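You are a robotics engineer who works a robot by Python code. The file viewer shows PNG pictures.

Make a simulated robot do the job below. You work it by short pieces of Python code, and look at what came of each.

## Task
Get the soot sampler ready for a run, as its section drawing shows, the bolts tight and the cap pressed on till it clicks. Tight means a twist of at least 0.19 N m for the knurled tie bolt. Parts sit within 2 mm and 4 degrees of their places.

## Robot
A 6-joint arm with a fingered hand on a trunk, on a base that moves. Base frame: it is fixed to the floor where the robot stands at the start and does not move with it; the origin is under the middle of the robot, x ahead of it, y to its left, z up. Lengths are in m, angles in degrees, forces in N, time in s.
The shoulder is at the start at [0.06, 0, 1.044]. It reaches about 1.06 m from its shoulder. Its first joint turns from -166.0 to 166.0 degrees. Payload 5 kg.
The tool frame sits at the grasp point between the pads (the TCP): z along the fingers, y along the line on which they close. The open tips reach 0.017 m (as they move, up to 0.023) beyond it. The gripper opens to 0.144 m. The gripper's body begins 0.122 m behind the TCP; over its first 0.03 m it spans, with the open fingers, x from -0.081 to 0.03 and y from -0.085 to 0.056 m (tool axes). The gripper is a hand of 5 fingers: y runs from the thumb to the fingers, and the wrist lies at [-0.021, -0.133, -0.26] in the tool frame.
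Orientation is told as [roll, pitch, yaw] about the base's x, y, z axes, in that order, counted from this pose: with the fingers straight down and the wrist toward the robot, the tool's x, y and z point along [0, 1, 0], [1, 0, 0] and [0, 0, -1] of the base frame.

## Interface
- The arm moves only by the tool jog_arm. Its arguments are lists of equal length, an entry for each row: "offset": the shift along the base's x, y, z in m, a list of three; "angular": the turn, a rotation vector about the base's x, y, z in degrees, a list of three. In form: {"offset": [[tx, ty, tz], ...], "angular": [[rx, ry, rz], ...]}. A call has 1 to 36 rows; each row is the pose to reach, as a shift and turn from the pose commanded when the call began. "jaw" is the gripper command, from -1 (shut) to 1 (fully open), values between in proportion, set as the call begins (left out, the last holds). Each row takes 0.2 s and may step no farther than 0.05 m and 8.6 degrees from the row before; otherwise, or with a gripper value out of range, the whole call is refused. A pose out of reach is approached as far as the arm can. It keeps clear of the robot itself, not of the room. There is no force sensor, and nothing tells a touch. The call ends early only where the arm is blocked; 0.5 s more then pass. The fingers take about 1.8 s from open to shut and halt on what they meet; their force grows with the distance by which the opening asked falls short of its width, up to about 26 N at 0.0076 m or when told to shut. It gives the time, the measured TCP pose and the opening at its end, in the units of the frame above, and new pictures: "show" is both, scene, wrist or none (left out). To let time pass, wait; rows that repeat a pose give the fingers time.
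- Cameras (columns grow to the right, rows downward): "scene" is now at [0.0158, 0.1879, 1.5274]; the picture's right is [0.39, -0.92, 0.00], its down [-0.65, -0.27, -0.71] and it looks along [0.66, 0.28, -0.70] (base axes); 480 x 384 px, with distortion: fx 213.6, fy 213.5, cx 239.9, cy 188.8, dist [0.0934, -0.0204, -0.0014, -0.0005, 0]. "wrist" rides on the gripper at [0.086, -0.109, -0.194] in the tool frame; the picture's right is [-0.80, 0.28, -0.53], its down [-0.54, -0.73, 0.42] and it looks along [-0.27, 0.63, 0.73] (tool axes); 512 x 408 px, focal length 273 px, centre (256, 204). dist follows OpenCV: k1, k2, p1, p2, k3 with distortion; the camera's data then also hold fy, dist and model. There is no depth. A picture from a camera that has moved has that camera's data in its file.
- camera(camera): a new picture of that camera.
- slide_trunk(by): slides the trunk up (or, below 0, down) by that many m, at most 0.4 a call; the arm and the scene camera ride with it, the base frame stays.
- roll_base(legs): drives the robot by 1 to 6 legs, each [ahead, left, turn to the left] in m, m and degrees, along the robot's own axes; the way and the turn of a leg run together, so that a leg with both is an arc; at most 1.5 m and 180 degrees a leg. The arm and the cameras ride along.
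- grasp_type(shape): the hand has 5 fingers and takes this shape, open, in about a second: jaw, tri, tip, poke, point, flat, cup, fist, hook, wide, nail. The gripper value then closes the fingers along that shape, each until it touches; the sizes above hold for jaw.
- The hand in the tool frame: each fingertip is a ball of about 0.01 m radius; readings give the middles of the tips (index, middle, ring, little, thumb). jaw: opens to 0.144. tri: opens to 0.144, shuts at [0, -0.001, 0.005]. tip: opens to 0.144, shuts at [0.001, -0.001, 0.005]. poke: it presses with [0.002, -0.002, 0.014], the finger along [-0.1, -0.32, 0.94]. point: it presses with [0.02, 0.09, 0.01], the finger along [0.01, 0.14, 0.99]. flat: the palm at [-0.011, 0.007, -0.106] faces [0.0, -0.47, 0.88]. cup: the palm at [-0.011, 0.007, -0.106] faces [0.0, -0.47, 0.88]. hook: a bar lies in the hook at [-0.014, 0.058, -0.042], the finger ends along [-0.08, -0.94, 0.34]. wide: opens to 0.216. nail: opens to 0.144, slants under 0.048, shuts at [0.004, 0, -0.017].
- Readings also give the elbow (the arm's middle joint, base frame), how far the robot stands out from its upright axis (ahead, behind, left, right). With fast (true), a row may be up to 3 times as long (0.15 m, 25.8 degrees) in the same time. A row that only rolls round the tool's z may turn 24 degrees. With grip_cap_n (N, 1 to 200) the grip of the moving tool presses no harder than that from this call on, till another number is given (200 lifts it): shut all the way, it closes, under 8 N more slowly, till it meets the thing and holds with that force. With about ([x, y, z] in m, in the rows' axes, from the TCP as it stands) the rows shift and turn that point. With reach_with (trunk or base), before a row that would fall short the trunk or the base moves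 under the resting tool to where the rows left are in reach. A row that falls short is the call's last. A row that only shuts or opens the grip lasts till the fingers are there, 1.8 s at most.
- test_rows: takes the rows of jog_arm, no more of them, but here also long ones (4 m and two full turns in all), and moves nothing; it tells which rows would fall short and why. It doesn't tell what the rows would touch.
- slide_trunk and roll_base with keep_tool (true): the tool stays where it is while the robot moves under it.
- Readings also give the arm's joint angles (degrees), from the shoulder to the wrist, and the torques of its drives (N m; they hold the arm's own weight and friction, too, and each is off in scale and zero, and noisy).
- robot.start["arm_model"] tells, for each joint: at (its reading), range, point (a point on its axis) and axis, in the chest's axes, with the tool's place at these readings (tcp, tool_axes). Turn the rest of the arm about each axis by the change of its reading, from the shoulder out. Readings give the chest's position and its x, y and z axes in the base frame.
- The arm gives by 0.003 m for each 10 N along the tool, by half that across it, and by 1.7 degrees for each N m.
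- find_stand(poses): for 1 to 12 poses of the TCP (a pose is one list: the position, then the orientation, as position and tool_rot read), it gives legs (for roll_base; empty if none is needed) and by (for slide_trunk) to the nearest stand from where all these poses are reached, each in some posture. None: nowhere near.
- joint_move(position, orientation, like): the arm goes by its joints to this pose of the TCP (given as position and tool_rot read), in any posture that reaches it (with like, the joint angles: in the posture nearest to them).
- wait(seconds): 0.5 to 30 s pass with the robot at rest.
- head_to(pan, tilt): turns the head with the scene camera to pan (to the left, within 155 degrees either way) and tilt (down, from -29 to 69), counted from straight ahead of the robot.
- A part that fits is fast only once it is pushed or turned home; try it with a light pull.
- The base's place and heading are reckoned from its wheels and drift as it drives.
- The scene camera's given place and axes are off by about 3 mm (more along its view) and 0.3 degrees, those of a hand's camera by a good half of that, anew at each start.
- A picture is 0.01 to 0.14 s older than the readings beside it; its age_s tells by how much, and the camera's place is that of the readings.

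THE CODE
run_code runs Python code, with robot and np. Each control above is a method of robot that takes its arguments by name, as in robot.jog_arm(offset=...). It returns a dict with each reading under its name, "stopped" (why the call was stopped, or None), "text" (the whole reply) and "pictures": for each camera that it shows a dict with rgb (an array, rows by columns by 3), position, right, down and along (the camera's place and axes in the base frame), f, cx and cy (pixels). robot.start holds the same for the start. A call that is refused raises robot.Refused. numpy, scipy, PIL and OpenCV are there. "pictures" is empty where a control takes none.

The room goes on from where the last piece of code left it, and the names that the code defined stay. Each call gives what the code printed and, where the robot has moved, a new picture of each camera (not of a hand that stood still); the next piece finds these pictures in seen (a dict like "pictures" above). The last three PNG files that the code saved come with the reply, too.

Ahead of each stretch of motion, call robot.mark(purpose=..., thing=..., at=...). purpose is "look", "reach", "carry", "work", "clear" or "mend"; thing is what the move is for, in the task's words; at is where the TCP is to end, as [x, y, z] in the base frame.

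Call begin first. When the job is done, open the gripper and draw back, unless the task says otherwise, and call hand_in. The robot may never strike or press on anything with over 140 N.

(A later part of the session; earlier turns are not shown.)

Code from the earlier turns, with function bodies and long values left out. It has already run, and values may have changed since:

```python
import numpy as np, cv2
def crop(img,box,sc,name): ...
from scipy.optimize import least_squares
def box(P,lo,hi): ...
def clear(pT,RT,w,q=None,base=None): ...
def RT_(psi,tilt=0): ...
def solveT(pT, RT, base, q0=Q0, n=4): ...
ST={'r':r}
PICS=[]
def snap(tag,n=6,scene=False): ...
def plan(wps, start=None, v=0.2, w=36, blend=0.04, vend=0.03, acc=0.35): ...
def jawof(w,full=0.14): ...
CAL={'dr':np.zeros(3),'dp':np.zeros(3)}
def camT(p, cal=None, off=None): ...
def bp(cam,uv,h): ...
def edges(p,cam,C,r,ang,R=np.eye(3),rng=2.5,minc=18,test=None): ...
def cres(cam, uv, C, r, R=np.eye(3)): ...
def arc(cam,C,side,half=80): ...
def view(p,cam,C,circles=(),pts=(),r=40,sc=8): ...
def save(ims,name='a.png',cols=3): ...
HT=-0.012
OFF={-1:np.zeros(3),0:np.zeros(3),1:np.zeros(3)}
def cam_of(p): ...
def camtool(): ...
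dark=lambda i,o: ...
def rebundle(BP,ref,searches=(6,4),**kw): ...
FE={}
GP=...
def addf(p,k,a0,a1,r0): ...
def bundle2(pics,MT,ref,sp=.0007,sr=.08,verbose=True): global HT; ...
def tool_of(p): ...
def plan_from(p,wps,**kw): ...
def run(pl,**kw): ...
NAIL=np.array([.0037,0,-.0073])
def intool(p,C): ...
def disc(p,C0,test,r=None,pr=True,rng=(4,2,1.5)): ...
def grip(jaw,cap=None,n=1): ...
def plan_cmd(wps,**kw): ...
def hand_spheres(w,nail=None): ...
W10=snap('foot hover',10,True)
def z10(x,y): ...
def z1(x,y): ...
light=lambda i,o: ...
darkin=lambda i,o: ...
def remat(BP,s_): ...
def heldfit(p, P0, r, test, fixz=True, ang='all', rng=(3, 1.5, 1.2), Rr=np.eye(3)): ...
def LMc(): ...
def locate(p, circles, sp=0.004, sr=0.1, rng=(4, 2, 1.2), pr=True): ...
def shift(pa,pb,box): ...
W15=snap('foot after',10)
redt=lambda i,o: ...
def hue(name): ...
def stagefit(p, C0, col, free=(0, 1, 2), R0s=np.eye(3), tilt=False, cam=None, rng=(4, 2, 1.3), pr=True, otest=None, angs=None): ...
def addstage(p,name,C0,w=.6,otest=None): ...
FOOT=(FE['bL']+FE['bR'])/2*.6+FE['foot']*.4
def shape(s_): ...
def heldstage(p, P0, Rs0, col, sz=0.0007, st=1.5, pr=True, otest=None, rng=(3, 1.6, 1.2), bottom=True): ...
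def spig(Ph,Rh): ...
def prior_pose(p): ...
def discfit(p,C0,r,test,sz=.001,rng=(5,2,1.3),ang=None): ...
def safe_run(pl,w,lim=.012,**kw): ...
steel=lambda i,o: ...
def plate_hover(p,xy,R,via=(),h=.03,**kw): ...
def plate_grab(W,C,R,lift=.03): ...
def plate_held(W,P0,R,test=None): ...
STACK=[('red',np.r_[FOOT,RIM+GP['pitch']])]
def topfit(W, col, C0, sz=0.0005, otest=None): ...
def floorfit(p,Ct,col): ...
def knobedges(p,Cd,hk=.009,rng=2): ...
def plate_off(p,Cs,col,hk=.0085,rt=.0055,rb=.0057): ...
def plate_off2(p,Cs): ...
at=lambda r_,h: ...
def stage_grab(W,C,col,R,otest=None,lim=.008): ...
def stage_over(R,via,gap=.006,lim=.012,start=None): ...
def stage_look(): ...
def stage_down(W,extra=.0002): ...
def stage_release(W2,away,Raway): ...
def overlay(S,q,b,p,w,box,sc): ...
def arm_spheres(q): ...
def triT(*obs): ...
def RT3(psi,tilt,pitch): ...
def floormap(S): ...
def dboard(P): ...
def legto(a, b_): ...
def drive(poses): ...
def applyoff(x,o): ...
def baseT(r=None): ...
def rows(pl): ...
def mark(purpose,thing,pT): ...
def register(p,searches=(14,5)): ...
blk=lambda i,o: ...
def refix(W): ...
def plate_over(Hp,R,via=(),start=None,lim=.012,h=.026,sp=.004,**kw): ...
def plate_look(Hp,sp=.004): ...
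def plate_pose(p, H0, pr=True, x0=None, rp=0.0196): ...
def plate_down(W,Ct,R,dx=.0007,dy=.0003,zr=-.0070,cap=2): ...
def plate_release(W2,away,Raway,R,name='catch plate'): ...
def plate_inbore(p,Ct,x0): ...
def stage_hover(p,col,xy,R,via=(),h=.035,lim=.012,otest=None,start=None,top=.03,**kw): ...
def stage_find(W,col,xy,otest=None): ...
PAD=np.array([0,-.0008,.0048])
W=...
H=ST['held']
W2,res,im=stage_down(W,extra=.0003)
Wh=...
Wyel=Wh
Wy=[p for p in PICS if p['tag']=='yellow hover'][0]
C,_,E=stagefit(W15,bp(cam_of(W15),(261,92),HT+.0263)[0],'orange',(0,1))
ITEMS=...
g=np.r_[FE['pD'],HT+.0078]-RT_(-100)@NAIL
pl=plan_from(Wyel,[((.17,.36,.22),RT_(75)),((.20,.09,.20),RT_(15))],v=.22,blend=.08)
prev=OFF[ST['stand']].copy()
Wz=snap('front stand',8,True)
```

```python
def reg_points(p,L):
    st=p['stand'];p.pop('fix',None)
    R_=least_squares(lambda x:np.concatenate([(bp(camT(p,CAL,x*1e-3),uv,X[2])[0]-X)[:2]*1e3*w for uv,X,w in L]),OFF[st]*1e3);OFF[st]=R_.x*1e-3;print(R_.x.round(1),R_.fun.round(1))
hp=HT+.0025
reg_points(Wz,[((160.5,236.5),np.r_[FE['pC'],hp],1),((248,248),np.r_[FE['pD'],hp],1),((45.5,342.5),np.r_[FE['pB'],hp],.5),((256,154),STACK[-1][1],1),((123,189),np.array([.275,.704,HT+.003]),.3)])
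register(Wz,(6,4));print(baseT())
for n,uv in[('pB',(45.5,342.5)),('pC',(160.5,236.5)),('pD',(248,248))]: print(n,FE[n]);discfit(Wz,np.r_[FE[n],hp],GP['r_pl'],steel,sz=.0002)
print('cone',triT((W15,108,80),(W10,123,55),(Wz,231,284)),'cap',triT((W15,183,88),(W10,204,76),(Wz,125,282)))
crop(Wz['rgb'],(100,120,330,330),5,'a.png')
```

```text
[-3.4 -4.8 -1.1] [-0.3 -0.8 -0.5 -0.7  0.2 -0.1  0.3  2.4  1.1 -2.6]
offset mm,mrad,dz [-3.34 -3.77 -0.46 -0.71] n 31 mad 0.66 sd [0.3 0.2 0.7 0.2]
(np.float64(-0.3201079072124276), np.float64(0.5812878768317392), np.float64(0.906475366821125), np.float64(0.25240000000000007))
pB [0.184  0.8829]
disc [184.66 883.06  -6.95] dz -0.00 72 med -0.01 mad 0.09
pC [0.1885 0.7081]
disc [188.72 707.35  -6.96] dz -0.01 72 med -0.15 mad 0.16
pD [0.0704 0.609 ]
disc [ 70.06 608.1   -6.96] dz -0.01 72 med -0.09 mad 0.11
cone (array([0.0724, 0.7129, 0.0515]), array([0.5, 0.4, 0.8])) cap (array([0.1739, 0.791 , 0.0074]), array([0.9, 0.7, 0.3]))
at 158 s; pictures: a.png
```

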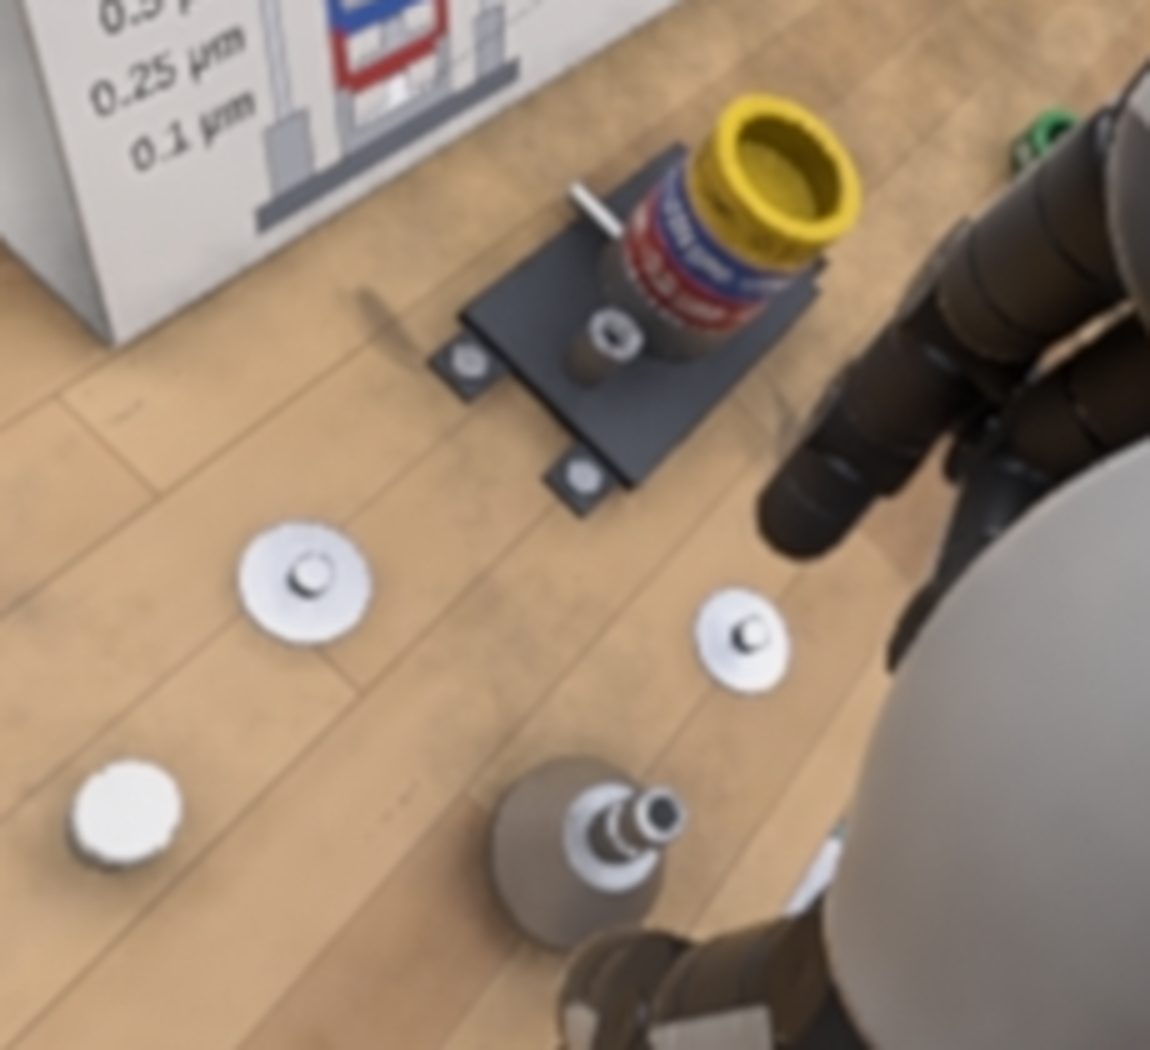

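```python
def cyl(P,xy,r_,top):
    d=np.maximum(np.hypot(P[:,0]-xy[0],P[:,1]-xy[1])-r_,0);return np.hypot(d,np.maximum(P[:,2]-top,0))
FE['cone']=np.array([.0724,.713]);FE['cap']=np.array([.174,.791])
LOOSE={'cone':lambda P:np.minimum(np.minimum(cyl(P,FE['cone'],.029,HT+.016),cyl(P,FE['cone'],.021,HT+.036)),cyl(P,FE['cone'],.01,HT+.063)),'cap':lambda P:cyl(P,FE['cap'],.013,HT+.019),
       'foot':lambda P:np.minimum(box(P,(.138,.432,-.02),(.222,.625,HT+.012)),box(P,(.169,.466,-.02),(.191,.591,HT+.037))),'stack':lambda P:cyl(P,FOOT,.029,STACK[-1][1][2])}
for n in('green','orange','black','purple'): LOOSE[n]=(lambda n:lambda P:cyl(P,FE[n],.029,HT+.0265))(n)
def loose(pT,RT,w,skip=()):
    H=hand_spheres(w);P=H[:,:3]@RT.T+pT;return {k:round(float((f(P)-H[:,3]).min()),3) for k,f in LOOSE.items() if k not in skip}
def options(nm,pt,w,sh,psis,tilt=0,off=None):
    s0=ST['shape'];ST['shape']=sh;b=baseT();L=[]
    for psi in psis:
        R=RT_(psi,tilt);pT=np.array(pt)-R@(off if off is not None else NAIL if sh=='nail' else PAD);rel=psi-np.degrees(np.arctan2(pt[1]-b[1],pt[0]-b[0]-.06))
        q,e=solveT(pT,R,b,np.array([0,30,0,100,-40,60,90.]) if rel<0 else np.array([0,30,0,100,30,60,-110.]),2)
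        c={**clear(pT,R,w,q,b),**loose(pT,R,w,(nm,))};c.pop(nm,0);k=min(c,key=c.get)
        L.append('%d:%s e%.0f/%.0f/%.0f %s %.0f'%(psi,'!' if e>.05 else '',q[3],q[5],q[6],k,c[k]*1e3))
    print(nm,' | '.join(L));ST['shape']=s0
options('pD',(*FE['pD'],HT+.0077),.022,'nail',(-135,-125,-115,-100,-75,-60))
options('pC',(*FE['pC'],HT+.0077),.022,'nail',(-120,-60,-45,-30))
options('pB',(*FE['pB'],HT+.0077),.022,'nail',(-75,-60,-45,-30,-10))
options('pF',(*FE['pF'],HT+.0077),.022,'nail',(-75,-60,-50))
options('pA',(*FE['pA'],HT+.0077),.022,'nail',(-60,-45,-30))
options('stack',(*FOOT,.10),.012,'nail',(-100,-80,-60,-45))
options('green',(*FE['green'],HT+.017),.074,'tip',(-110,-90,-75,-60))
```

```text
pD -135: e124/82/141 foot 25 | -125: e127/79/138 cone 25 | -115: e130/76/136 cone 17 | -100: e135/70/133 cone 8 | -75: e145/58/129 cone 10 | -60:! e147/53/123 cone 20
pC -120: e99/93/129 cone 15 | -60: e125/58/117 cap 10 | -45: e131/48/116 cap 23 | -30: e136/37/116 cone 30
pB -75: e96/85/116 cap 28 | -60: e103/74/113 cap 32 | -45: e110/63/110 cap 26 | -30: e117/52/109 cap 26 | -10: e124/36/108 cap 26
pF -75: e49/92/83 board 37 | -60: e63/75/83 purple 28 | -50: e70/64/81 purple 19
pA -60: e38/90/74 purple 23 | -45: e55/70/74 purple 25 | -30: e65/54/69 purple 33
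stack -100: e119/82/107 foot 63 | -80: e127/68/101 foot 63 | -60: e135/52/93 foot 63 | -45: e139/38/84 foot 63
green -110: e126/55/111 foot 118 | -90: e133/40/109 foot 118 | -75: e137/27/109 foot 123 | -60: e139/15/115 black 125
at 158 s; pictures: none, as the robot has not moved
```

```python
def check2(pl,w,skip=()):
    wo={}
    for p,R in pl[1]:
        for k,d in loose(p,R,w,skip).items(): wo[k]=min(wo.get(k,9),d)
    print('loose',{k:d for k,d in wo.items() if d<.04});return min(wo.values())
def plate_hover(p,xy,R,via=(),h=.035,lim=.012,**kw):
    g=np.r_[xy,HT+.0078]-R@NAIL;mark('reach','catch plate',g)
    pl=plan_from(p,list(via)+[(g+[0,0,h+.04],R),(g+[0,0,h],R)],v=.2,blend=.04);assert check2(pl,.03)>.008;safe_run(pl,.03,lim,jaw=jawof(.022),**kw)
    W=snap('plate hover',8);prior_pose(W);C,e=discfit(W,np.r_[xy,HT+GP['h_pl']],GP['r_pl'],steel)
    return W,C,view(W,cam_of(W),C,[(C+[0,0,.009],.006)],[e],r=40,sc=7)
shape('nail');Rp=RT_(-125)
W,C,im0=plate_hover(Wz,FE['pD'],Rp,via=[((.08,.63,.16),RT_(-115))]);save([im0])
```

```text
shape nail None 159.4 [[-0.0004, 0.08, 0.0038], [-0.0121, -0.0061, -0.0669], [-0.0351, -0.0105, -0.0796], [-0.0522, -0.0116, -0.0882], [0.0001, -0.0826, 0.0026]]
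loose {'cone': 0.037}
rows 12 ikerr 0.00 maxdq 7 q_end [-21.  15.   0. 127. -45.  85. 134.] elbow max 127 q6 min 85 q7 97..134 {}
stopped None t 163.2 at [0.0657 0.611  0.0267] err mm [-1.7 -0.1  0.6] deg [-0.19  0.11  0.09] w 0.0228 q [-20.7, 15.0, 0.0, 126.7, -45.2, 85.3, 134.2]
disc [ 68.9  607.45  -7.42] dz -0.51 52 med -0.10 mad 0.15
at 163 s; pictures: scene, wrist, a.png
```

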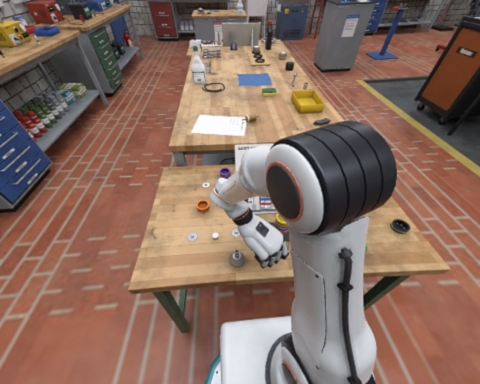

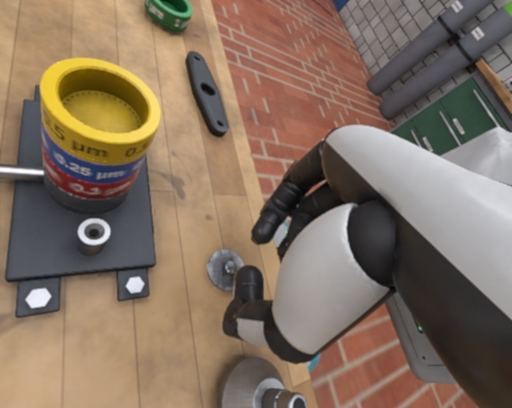

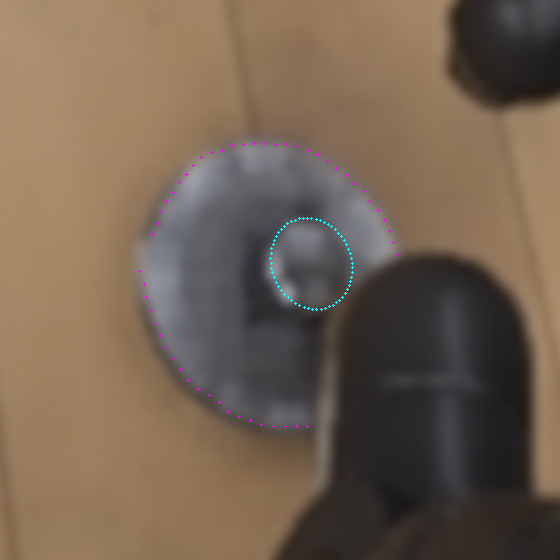

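```python
KN=np.array([.0041,-.0012,-.0073])
def plate_grab(W,C,R,dz=.0048):
    g=C+[0,0,dz]-R@KN
    pl=plan_from(W,[(g+[0,0,.01],R),(g,R)],v=.06);check2(pl,.022);safe_run(pl,.022,lim=.004)
    Wa=snap('plate at',8);P0=R.T@(C-g);Ca,e=discfit(Wa,tool_of(Wa)[0]+tool_of(Wa)[1]@P0,GP['r_pl'],steel,sz=.0008,rng=(3,1.6,1.2));Pa=intool(Wa,Ca);print('disc in tool',Pa*1e3,'planned',P0*1e3)
    assert np.abs(Pa-P0).max()<.0018,'off'
    grip(-1,4);assert ST['r']['grip_width']>.002,'empty'
    return Wa,Pa
def plate_over(Hp,R,via=(),start=None,lim=.012,h=.03,sp=.004,**kw):
    col,Ct=STACK[-1];hov=Ct+[0,0,h]-R@Hp;mark('carry','catch plate',hov-[0,0,h+.0047])
    pl=plan(list(via)+[(hov+[0,0,.025],R),(hov,R)],start=start or ST['cmd'],v=.2,blend=.04);assert check2((pl[0],pl[1][2:]),.012)>.008;safe_run(pl,.012,lim,**kw)
    W=snap('plate over',10);El=locate(W,LMc(),sp=sp,rng=(6,2.5,1.2));C,E=topfit(W,col,Ct,otest=blk if col=='black' else None)
    C_,Rr,E2,x_=plate_pose(W,Hp);x,R=tool_of(W)
    return W,C,view(W,cam_of(W),C,[(C,GP['ro']),(x+R@C_,.0196,R@Rr)],E+E2,r=56,sc=5)
Wa,Pa=plate_grab(W,C,Rp);Hp=np.array([Pa[0]+.0001,-.0025,Pa[2]]);c=ST['cmd'][0];Rs=RT_(-85)
W,Ct,im=plate_over(Hp,Rs,via=[(c+[0,0,.03],Rp),(c+[0.005,-.005,.14],RT_(-112))]);save([im])
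```

```text
loose {'cone': 0.026, 'foot': 0.034}
rows 4 ikerr 0.00 maxdq 2 q_end [-20.  19.   0. 127. -44.  79. 138.] elbow max 127 q6 min 79 q7 135..138 {}
stopped None t 164.5 at [ 0.0636  0.6099 -0.0104] err mm [-1.2  1.1 -0.4] deg [0.25 0.14 0.17] w 0.0228 q [-20.3, 19.4, 0.0, 127.4, -43.4, 78.8, 138.0]
disc [ 67.64 608.21  -7.63] dz 0.24 44 med 0.10 mad 0.17
disc in tool [ 4.2534 -0.9406 -2.7454] planned [ 4.1 -1.2 -2.5]
grip None 166.0 0.0052 [0.0051, 0.0113, -0.0169] [-0.0116, -0.0045, -0.0736] [0.0029, -0.015, -0.0176]
loose {'stack': 0.025}
rows 11 ikerr 0.00 maxdq 8 q_end [-10.   4.   0. 124. -63.  75.  98.] elbow max 128 q6 min 75 q7 95..137 {}
stopped None t 168.8 at [0.1733 0.5256 0.1191] err mm [-2.1  0.2  0.6] deg [0.13 0.1  0.09] w 0.0032 q [-9.7, 3.7, 0.0, 124.5, -62.7, 74.6, 98.0]
fix [ 1.62  1.5  -0.91 -1.39 -1.15  0.28] [(72, 0.07), (72, 0.19), (72, 0.1), (72, 0.2)]
top yellow rel mm [-0.04 -0.33  0.08] [(32, 0.15, 0.49), (13, 0.0, 0.35), (56, -0.09, 0.39)]
plate over centre [ 5.34 -2.56 -2.77] d [ 1.2  0.7  0.   8.4 -2.1] [(34, 0.45), (21, 0.33)]
at 169 s; pictures: scene, wrist, a.png
```

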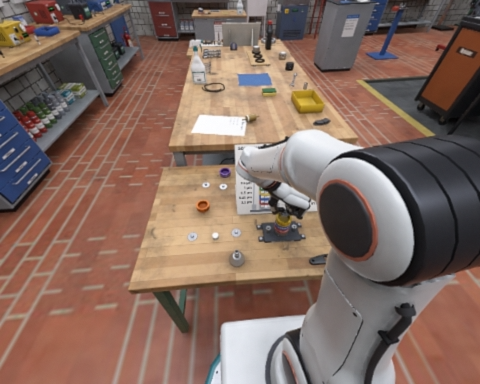

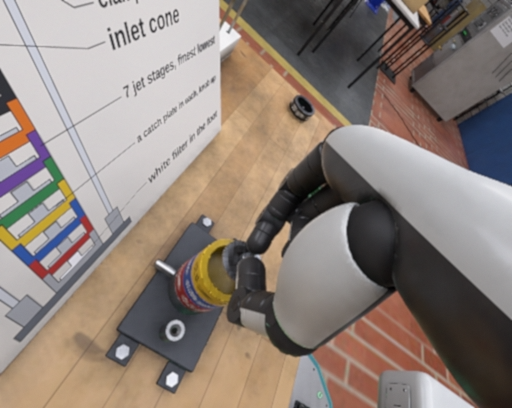

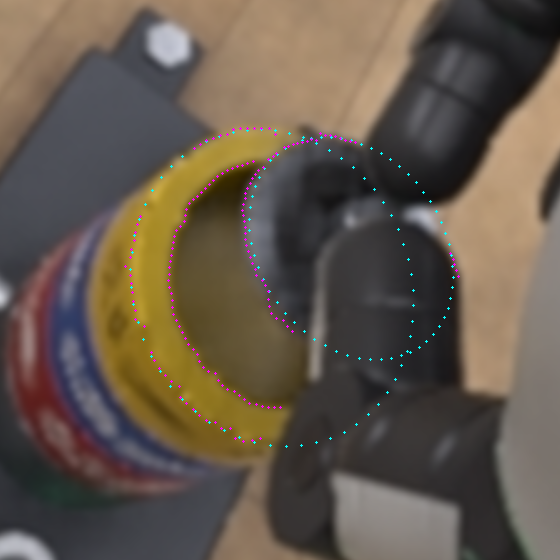

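```python
refix(W);Wov=W
C_,Rr,E2,x0=plate_pose(W,Hp);im0=view(W,camtool(),Pa,[(C_,.0196,Rr)],E2,r=32,sc=10);im0=(255*(im0/255.)**.7).astype(np.uint8)
W2,err,im=plate_down(W,Ct,Rs,dx=.0002,dy=-.0007)
Cw,im=plate_inbore(W2,Ct,x0);print(shift(W,W2,(254,222,272,246)),shift(W,W2,(242,266,262,290)))
save([im0,(255*(im/255.)**.7).astype(np.uint8)])
```

```text
plate over centre [ 5.34 -2.56 -2.77] d [ 1.2  0.7  0.   8.4 -2.1] [(34, 0.45), (21, 0.33)]
plate over centre [ 5.34 -2.56 -2.77] d [ 1.2  0.7  0.   8.4 -2.1] [(34, 0.45), (21, 0.33)]
rows 5 ikerr 0.00 maxdq 3 q_end [-12.   7.   0. 128. -68.  71. 110.] elbow max 128 q6 min 71 q7 101..110 {}
stopped None t 170.2 at [0.176  0.5259 0.0841] err mm [1.4 0.5 0.6] deg [0.57 0.08 0.13] w 0.0035 q [-11.7, 7.1, 0.0, 127.9, -67.1, 70.4, 109.2]
fix [-1.07 -0.2  -0.66 -1.78 -0.31  0.43] [(72, 0.09), (72, 0.26), (72, 0.08), (72, 0.22)]
plate rel bore (tool axes) mm [ 0.59 -0.53 -0.13] 0.0035
d [ 1.1  1.4 -0.1  8.6 -4.4] 18 centre rel bore (level tool axes) mm [0.27 0.09 4.75] normal [ 0.04   0.096 -0.995]
(array([ 0.18, -0.18]), 0.99) (array([ 0.26, -0.02]), 0.98)
at 170 s; pictures: scene, wrist, a.png
```

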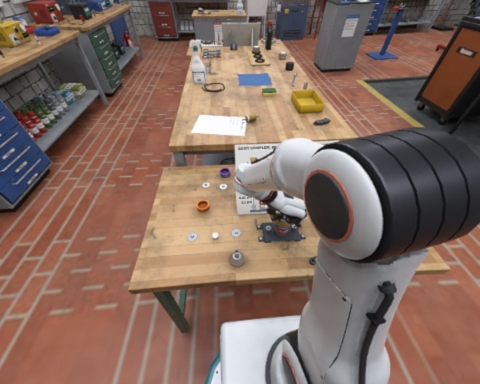

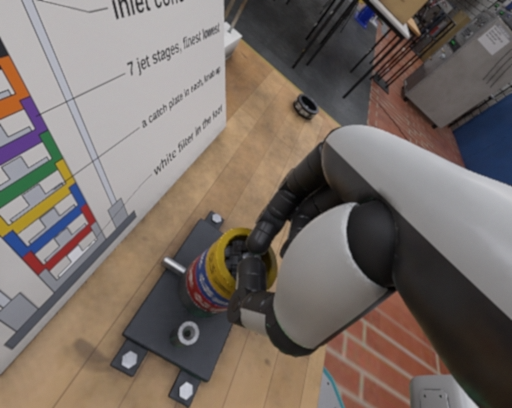

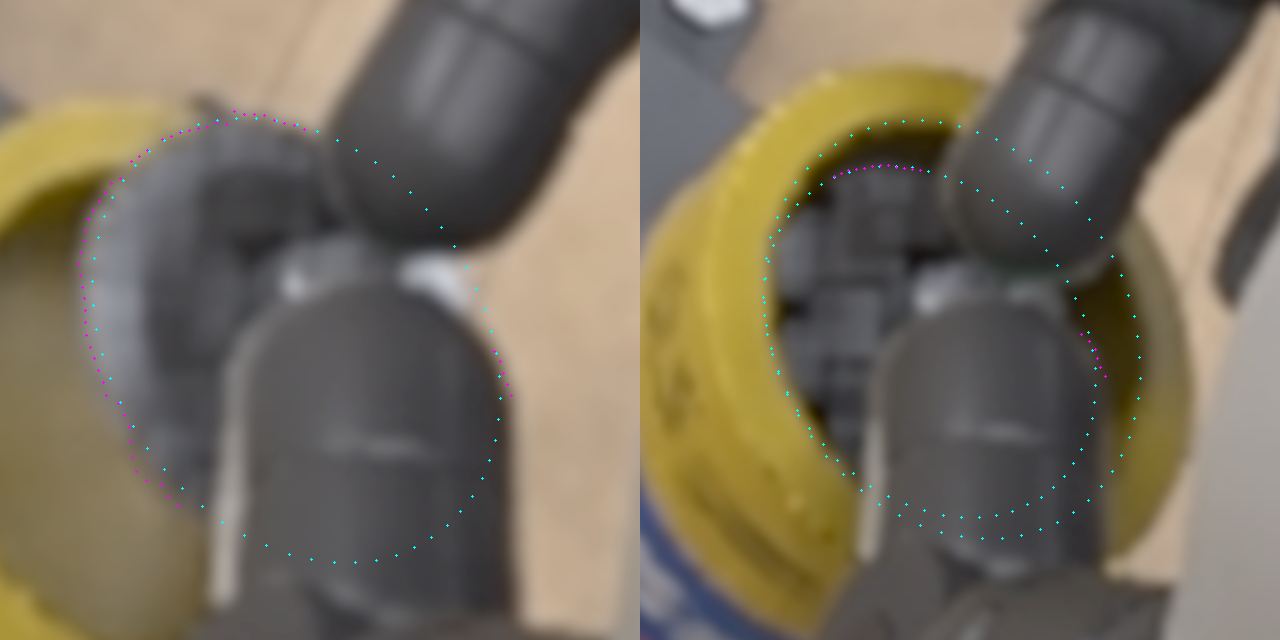

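```python
W3_,im2=plate_release(W2,[-.02,-.02,.085],RT_(-88),Rs);save([im2])
```

```text
grip None 171.5 0.012 [0.0037, 0.0167, -0.0146] [-0.0118, -0.0064, -0.0682] [0.0027, -0.0176, -0.018]
rows 6 ikerr 0.00 maxdq 5 q_end [ -7.  -3.   0. 124. -63.  82.  91.] elbow max 128 q6 min 72 q7 91..107 {}
stopped None t 173.2 at [0.1554 0.5044 0.1695] err mm [ 0.4 -1.   0.8] deg [-0.14 -0.07 -0.4 ] w 0.0121 q [-7.4, -2.8, 0.0, 123.9, -63.5, 82.3, 91.1]
fix [-0.91  0.82 -1.77 -2.46 -0.41  0.09] [(72, 0.07), (43, 0.12), (72, 0.2), (72, 0.1), (72, 0.17), (72, 0.09)]
top yellow rel mm [-0.21 -0.56 -0.01] [(31, -0.2, 0.42), (64, 0.0, 0.28), (71, -0.25, 0.31)]
plate off mm [1.46 0.61] |1.58| 53 mad 0.14
corrected [1.65 0.91] |1.88| tool axes [ 1.73 -0.76  0.  ]
at 173 s; pictures: scene, wrist, a.png
```

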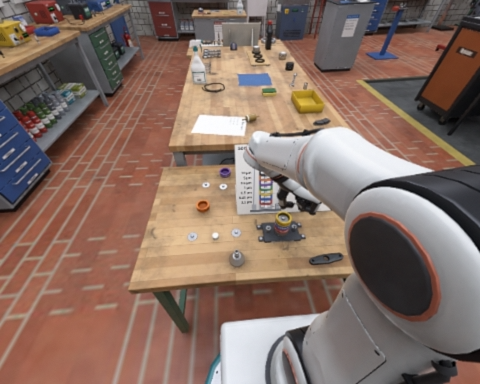

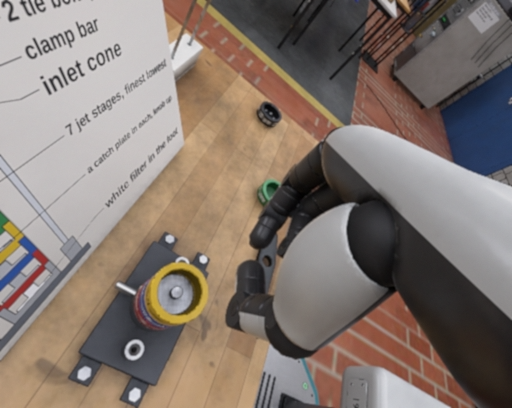

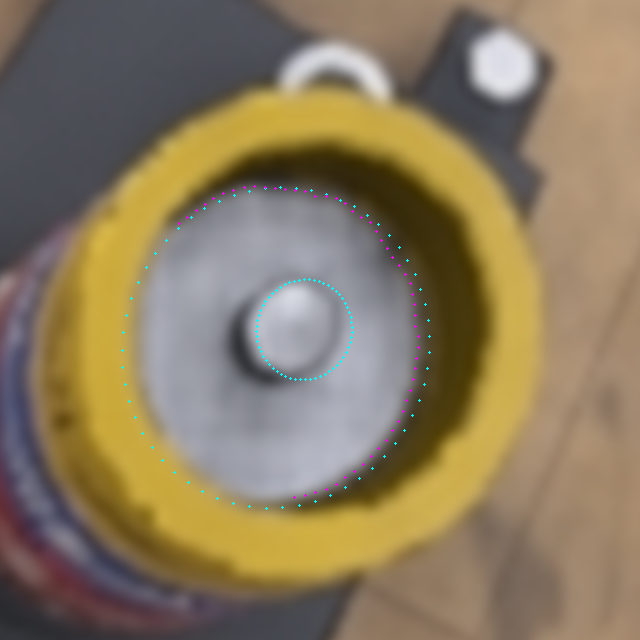

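```python
def plate_off3(p,Cs):
    Cd=Cs+[0,0,-GP['depth']+.0024];c=cam_of(p);x=np.array([0,0,19.4])
    for k in range(3):
        C=Cd+[x[0]*1e-3,x[1]*1e-3,0];_,et,eb=knobedges(p,C,.0085,(2.5,2,1.5)[k])
        ef=edges(p,c,C,x[2]*1e-3,arc(c,C,'far',120),rng=(3,2,1.3)[k],minc=10,test=lambda i,o:i.sum()>o.sum()+40 and i[2]>=i[0]-8)
        ef=ef[np.linalg.norm(bp(c,ef,Cs[2])[:,:2]-Cs[:2],axis=1)<.0212]
        def f(y,raw=False):
            C=Cd+[y[0]*1e-3,y[1]*1e-3,0];L=[cres(c,ef,C,y[2]*1e-3),cres(c,eb,C,.0057)*.6 if len(eb) else np.zeros(0)]
            return L if raw else np.concatenate(L+[[(y[2]-19.4)*.8]])
        x=least_squares(f,x,loss='cauchy',f_scale=.3).x
    print('plate off mm',x[:2].round(2),'|%.2f|'%np.hypot(*x[:2]),'r %.2f'%x[2],[(len(l),round(float(np.median(l)),2),round(float(l.std()),2)) for l in f(x,True) if len(l)]);return x[:2]*1e-3,[e for e in(ef,eb) if len(e)],Cd+[x[0]*1e-3,x[1]*1e-3,0]
ims=[]
for p,k in[([p for p in PICS if p['tag']=='plate after'][-2],1),(W3_,2)]:
    Cs,E=topfit(p,STACK[k][0],STACK[k][1],sz=.0001);o,E,Cd=plate_off3(p,Cs);ims.append(view(p,cam_of(p),Cs,[(Cd,.0194),(Cs,.0289)],E,r=36,sc=10))
save(ims)
```

```text
top blue rel mm [ 0.44 -1.52 -0.01] [(37, -0.1, 0.21), (45, 0.03, 0.25), (65, -0.3, 0.3)]
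plate off mm [0.16 0.14] |0.21| r 19.60 [(48, -0.01, 0.09), (36, -0.05, 0.03)]
top yellow rel mm [-0.21 -0.56 -0.01] [(31, -0.2, 0.42), (64, 0.0, 0.28), (71, -0.25, 0.31)]
plate off mm [1.09 0.16] |1.10| r 19.19 [(57, -0.02, 0.21), (36, -0.03, 0.1)]
at 173 s; pictures: a.png
```

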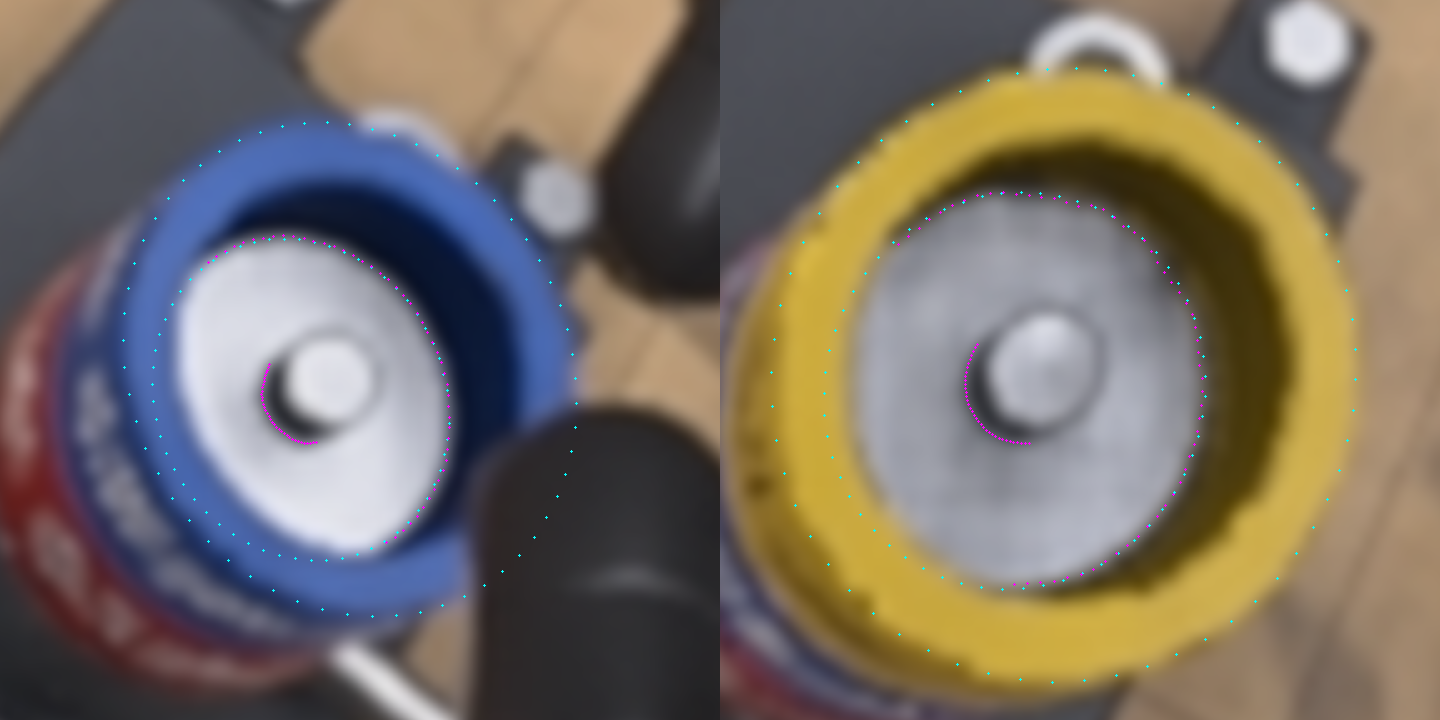

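```python
def plate_release(W2,away,Raway,R,name='catch plate'):
    x,_=tool_of(W2);mark('clear',name,x+away)
    grip(jawof(.012))
    pl=plan_from(W2,[(x+[0,0,.03],None),(x+away,Raway)],v=.12);safe_run(pl,.014)
    W3_=snap('plate after',10);locate(W3_,LMc());col,Ct=STACK[-1];Cs,E=topfit(W3_,col,Ct,sz=.0001,otest=blk if col=='black' else None)
    o,E,Cd=plate_off3(W3_,Cs);print('tool axes',(R.T@np.r_[o,0]*1e3).round(2),'vs foot',((Cd[:2]-FOOT)*1e3).round(2));ST['poff']=o
    return W3_,view(W3_,cam_of(W3_),Cs,[(Cd,.0194),(Cs,.0289)],E,r=40,sc=8)
shape('tip');Rk=RT_(-95)
W=stage_hover(W3_,'green',FE['green'],Rk,via=[((.11,.36,.15),RT_(-92))])
C=stage_find(W,'green',FE['green'])
```

```text
shape tip None 174.1 [[0.0015, 0.0791, 0.0039], [-0.0121, -0.0061, -0.0668], [-0.0347, -0.0099, -0.0792], [-0.0514, -0.0113, -0.0876], [0.0007, -0.0803, 0.0038]]
rows 11 ikerr 0.00 maxdq 6 q_end [ 30.   9.   0. 131. -71.  47. 101.] elbow max 131 q6 min 47 q7 87..101 {}
stopped None t 177.1 at [0.091  0.2606 0.0487] err mm [ 1.1 -0.5  1.4] deg [ 0.21  0.18 -0.09] w 0.0751 q [29.5, 8.8, 0.0, 130.8, -70.6, 46.9, 100.3]
green C [ 90.01 261.24  16.89] tilt [0. 0.] [(71, -0.08, 0.29), (36, -0.11, 0.46), (120, -0.08, 0.41)]
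green C [ 89.64 260.84  15.99] tilt [0. 0.] [(71, 0.03, 0.28), (36, 0.01, 0.46), (120, 0.01, 0.41)]
at 177 s; pictures: scene, wrist, a.png
```

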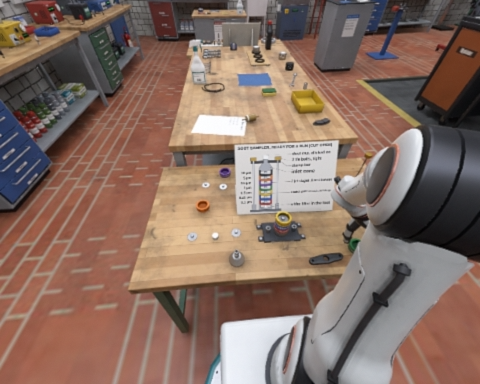

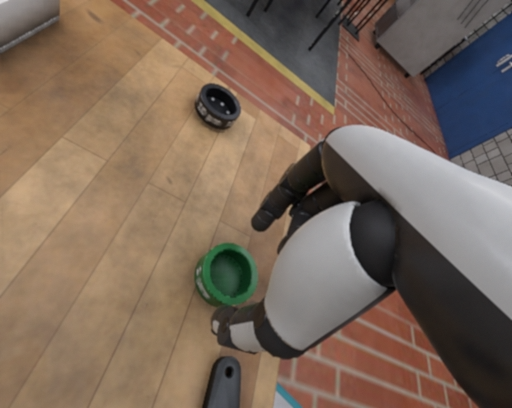

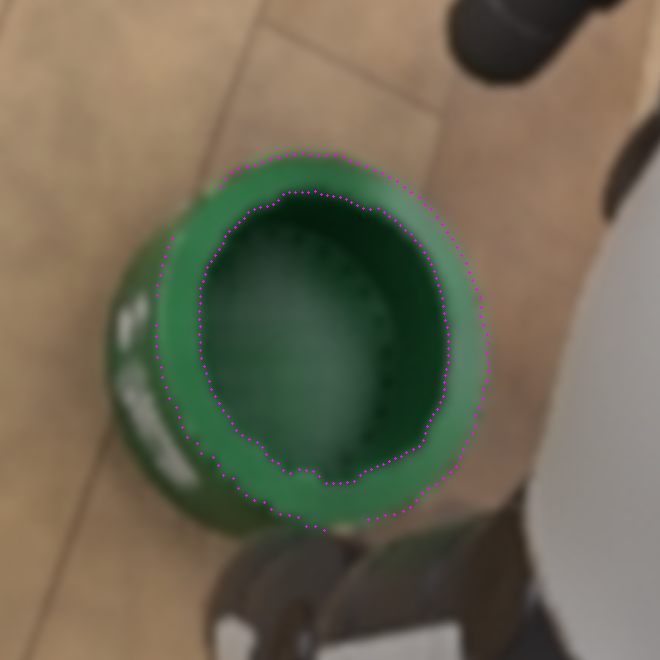

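```python
def stage_over(R,via,gap=.007,lim=.012,start=None):
    H=ST['held'];col,Ct=STACK[-1];SP=spig(*H['L'][-1]);hov=Ct+[0,0,gap]-R@SP;mark('carry',H['col']+' jet stage',hov-[0,0,gap+.0046])
    pl=plan(list(via)+[(hov+[0,0,.035],R),(hov,R)],start=start or ST['cmd'],v=.22,blend=.04)
    LOOSE.pop(H['col'],None);d=min(LOOSE['stack'](np.array([p+Rr@SP]))[0]-.029*((p+Rr@SP)[2]<Ct[2]+.005) for p,Rr in pl[1]);print('held vs stack %.3f'%d);assert d>.004
    safe_run(pl,.055,lim);W,im=stage_look();H['SP']=.3*spig(*H['L'][0])+.7*spig(*H['L'][-1]);return W,im
im=stage_grab(W,C,'green',Rk);Rs=RT_(-85);c=ST['cmd'][0]
W,im2=stage_over(Rs,[(c+[0,0,.06],Rk),((.13,.39,.17),RT_(-90))])
save([im,im2])
```

```text
rows 4 ikerr 0.00 maxdq 3 q_end [ 30.  13.   0. 132. -76.  44. 109.] elbow max 132 q6 min 44 q7 102..109 {}
stopped None t 178.4 at [0.0905 0.2595 0.0127] err mm [ 0.7 -0.8  0.5] deg [ 0.04 -0.01  0.14] w 0.0751 q [29.6, 13.6, 0.0, 131.6, -76.4, 43.5, 109.4]
held top [-1.02 -0.24 -4.04] d [-1.24 -0.37 -0.46  0.63  1.1 ] [(26, 0.26, 0.27), (33, -0.07, 0.26), (91, 0.02, 0.42), (14, -0.33, 0.24)]
grip None 180.1 0.0523 [-0.0002, 0.0362, 0.0061] [-0.0112, -0.0048, -0.0755] [-0.0004, -0.0389, 0.0035]
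held top [-0.52 -0.88 -4.18] d [-0.69  0.16 -0.09  0.26  1.13] [(25, 0.29, 0.31), (33, -0.1, 0.39), (93, -0.13, 0.46), (13, -0.32, 0.23)]
held vs stack 0.007
rows 13 ikerr 0.00 maxdq 7 q_end [-10.   4.   0. 123. -63.  75.  98.] elbow max 132 q6 min 45 q7 85..106 {}
stopped None t 183.3 at [0.1804 0.5287 0.1211] err mm [-0.2  1.3  0.7] deg [-0.1   0.13  0.1 ] w 0.0525 q [-10.0, 4.5, 0.0, 123.4, -63.1, 75.4, 97.7]
fix [-0.46  0.1  -0.96 -2.44 -1.27 -0.07] [(72, 0.04), (72, 0.2), (72, 0.09), (72, 0.17)]
held top [-0.07 -1.21 -4.3 ] d [-0.04  0.38  0.03 -0.27  0.04] [(21, -0.01, 0.36), (29, -0.03, 0.36), (93, -0.07, 0.52), (24, 0.15, 0.42)]
spigot - bore mm [0.473  1.0109 7.0036] avg [-0.005   0.899   6.9471] axis [0.0009 0.009  1.    ] shift (array([-0.6 ,  0.09]), 0.944)
at 183 s; pictures: scene, wrist, a.png
```

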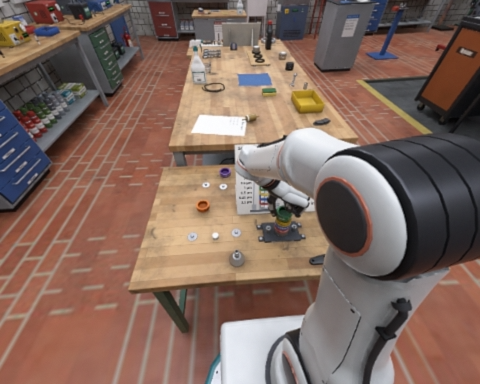

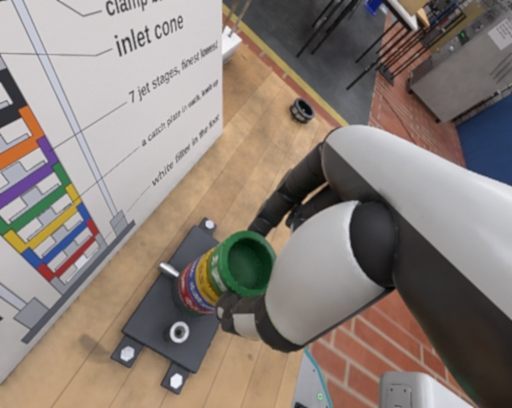

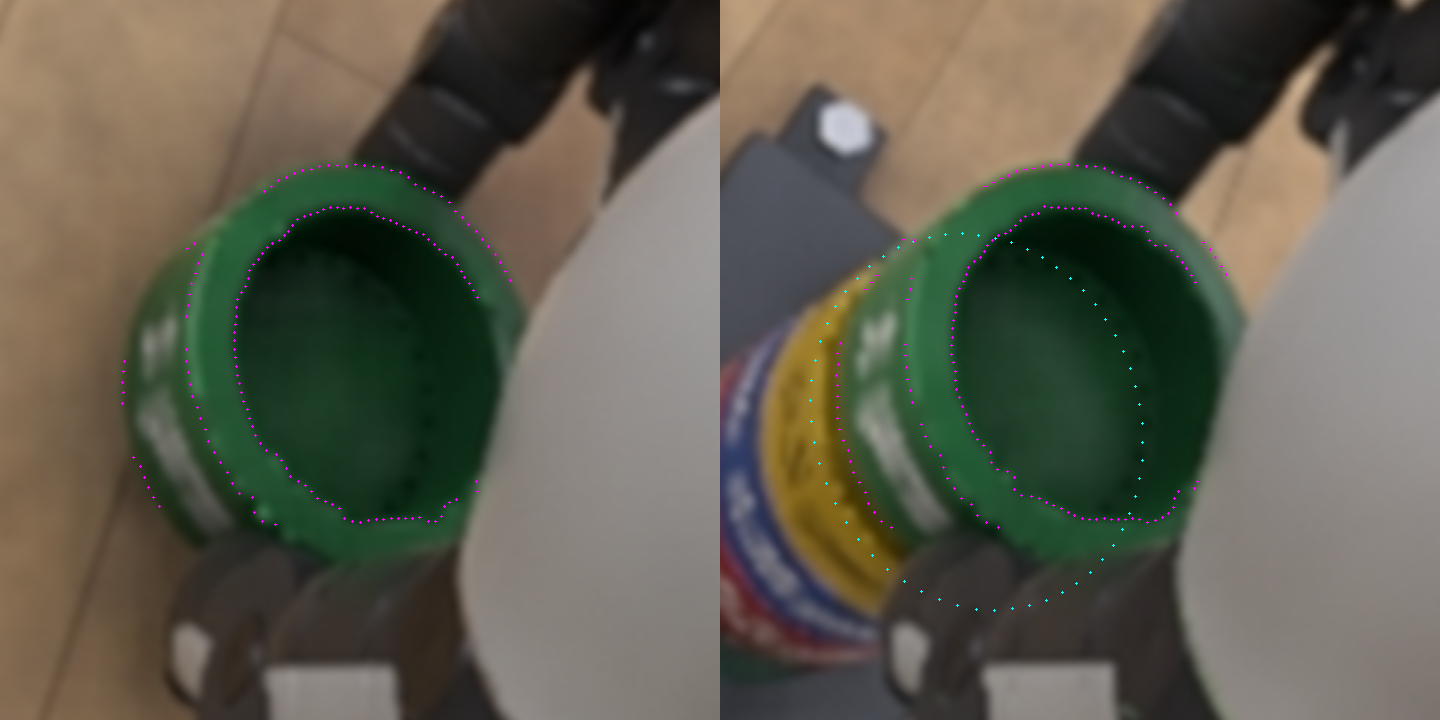

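```python
STACK[-1]=(STACK[-1][0],STACK[-1][1]+[-.00013,-.00045,0])
def finish_stage(W,away,Raway):
    W2,res,im=stage_down(W,extra=.0003)
    if res[2]<-.0036 and np.hypot(*res[:2])<.002:
        Wh,ims=stage_release(W2,away,Raway);save([cv2.resize(i,(600,600)) for i in [im]+ims]);return Wh
    save([im]);print('NOT RELEASED');return W2
Wh=finish_stage(W,[-.01,.03,.07],RT_(-78))
```

```text
stopped None t 184.4 at [0.1809 0.5282 0.1113] err mm [1.  1.3 3.1] deg [ 0.09 -0.01 -0.02] w 0.0522 q [-9.8, 5.4, 0.0, 124.0, -63.2, 73.9, 99.3]
fix [-1.1  -0.98 -1.42 -1.88 -0.93  0.02] [(72, 0.07), (72, 0.2), (72, 0.12), (72, 0.17)]
held top [-1.15 -0.54 -4.31] d [-0.85 -0.2   0.04 -0.26 -1.98] [(21, -0.07, 0.24), (23, -0.1, 0.42), (92, -0.11, 0.39), (29, 0.26, 0.54)]
spigot - bore mm [ 0.2968 -0.6174 -3.2771] avg [ 0.1092 -0.0826 -3.3395] axis [-0.0349  0.0029  0.9994] shift (array([ 0.74, -0.08]), 0.981) thumb (array([0.26, 0.01]), 0.996)
NOT RELEASED
at 184 s; pictures: scene, wrist, a.png
```

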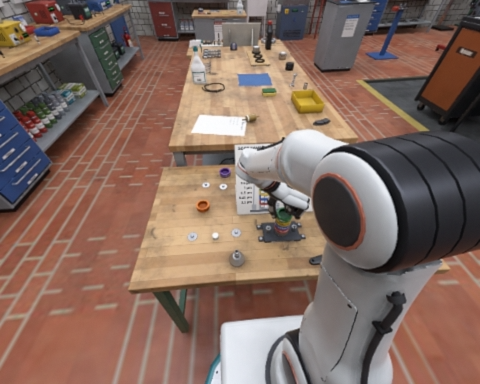

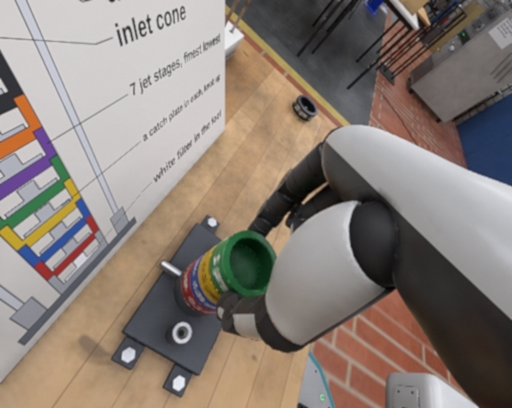

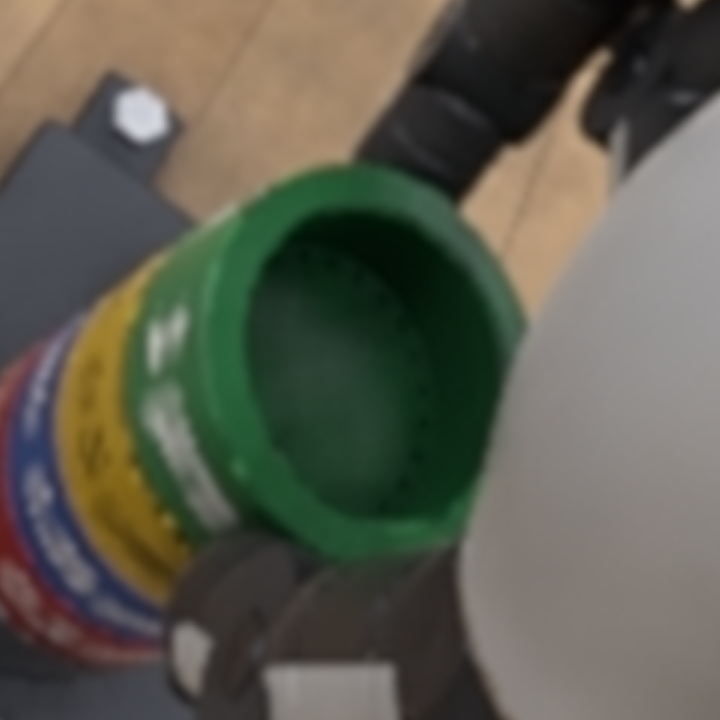

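```python
W2=Wh;x,Rt=tool_of(W2);pl=plan_from(W2,[(x+[-.0004,.0002,-.0009],None)],v=.015,vend=.015);run(pl)
H=ST['held'];Ct=STACK[-1][1];W2b=snap('green seated',10);locate(W2b,LMc());Ph,Rh,E=heldstage(W2b,H['P0'],H['Rs0'],'green',sz=.0005);x,Rt=tool_of(W2b)
res=x+Rt@spig(Ph,Rh)-Ct;print('spigot - bore mm',res*1e3,'axis',Rt@Rh[:,2],'shift',shift(W2,W2b,(234,240,262,280)),ST['r']['joint torques'],W['read']['joint torques'])
im=view(W2b,camtool(),np.zeros(3),r=60,sc=6)
Wh,ims=stage_release(W2b,[-.01,.03,.07],RT_(-78));save([cv2.resize(i,(600,600)) for i in [im]+ims])
```

```text
stopped None t 184.9 at [0.1802 0.527  0.108 ] err mm [ 0.6  0.  -1.1] deg [ 0.16 -0.03  0.08] w 0.0523 q [-9.7, 5.5, 0.0, 124.2, -63.1, 73.5, 99.5]
fix [-0.49 -0.2  -0.11 -1.81 -0.9  -0.04] [(72, 0.07), (72, 0.21), (72, 0.15), (72, 0.19)]
held top [-0.88 -0.62 -4.28] d [-1.15 -0.21  0.02 -0.66  1.63] [(20, -0.12, 0.48), (23, 0.0, 0.2), (91, 0.12, 0.39), (23, -0.05, 0.42)]
spigot - bore mm [-1.1228 -1.2971 -5.3211] axis [0.0244 0.0199 0.9995] shift (array([-0.33, -0.16]), 0.984) [-0.29, -16.83, -0.59, -13.15, -1.55, 0.37, 0.01] [-0.03, -17.76, -0.7, -14.84, -2.02, 0.25, 0.05]
grip None 186.6 0.0731 [0.0, 0.0466, 0.0063] [-0.0126, -0.0052, -0.0668] [-0.0001, -0.0484, 0.004]
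rows 5 ikerr 0.00 maxdq 4 q_end [-14.  -3.   0. 123. -63.  81.  88.] elbow max 124 q6 min 75 q7 88..98 {}
stopped None t 188.1 at [0.17   0.558  0.1775] err mm [ 0.1  1.5 -0.5] deg [-0.09 -0.12  0.02] w 0.0731 q [-14.1, -3.5, 0.0, 123.2, -63.5, 80.9, 88.0]
fix [-0.75 -0.72 -0.22 -1.82 -0.49  0.91] [(72, 0.09), (72, 0.14), (72, 0.14), (72, 0.14)]
green C [179.61 527.9  113.71] tilt [0.45 0.15] [(71, -0.04, 0.22), (33, -0.54, 0.29), (120, 0.19, 0.25)]
free fit rel [0.2181 0.0904 0.9516]
top green rel mm [ 0.02 -0.36 -0.01] [(26, -0.33, 0.28), (64, -0.1, 0.2), (120, 0.21, 0.24)]
vs foot [-0.3814 -0.7645]
at 188 s; pictures: scene, wrist, a.png
```

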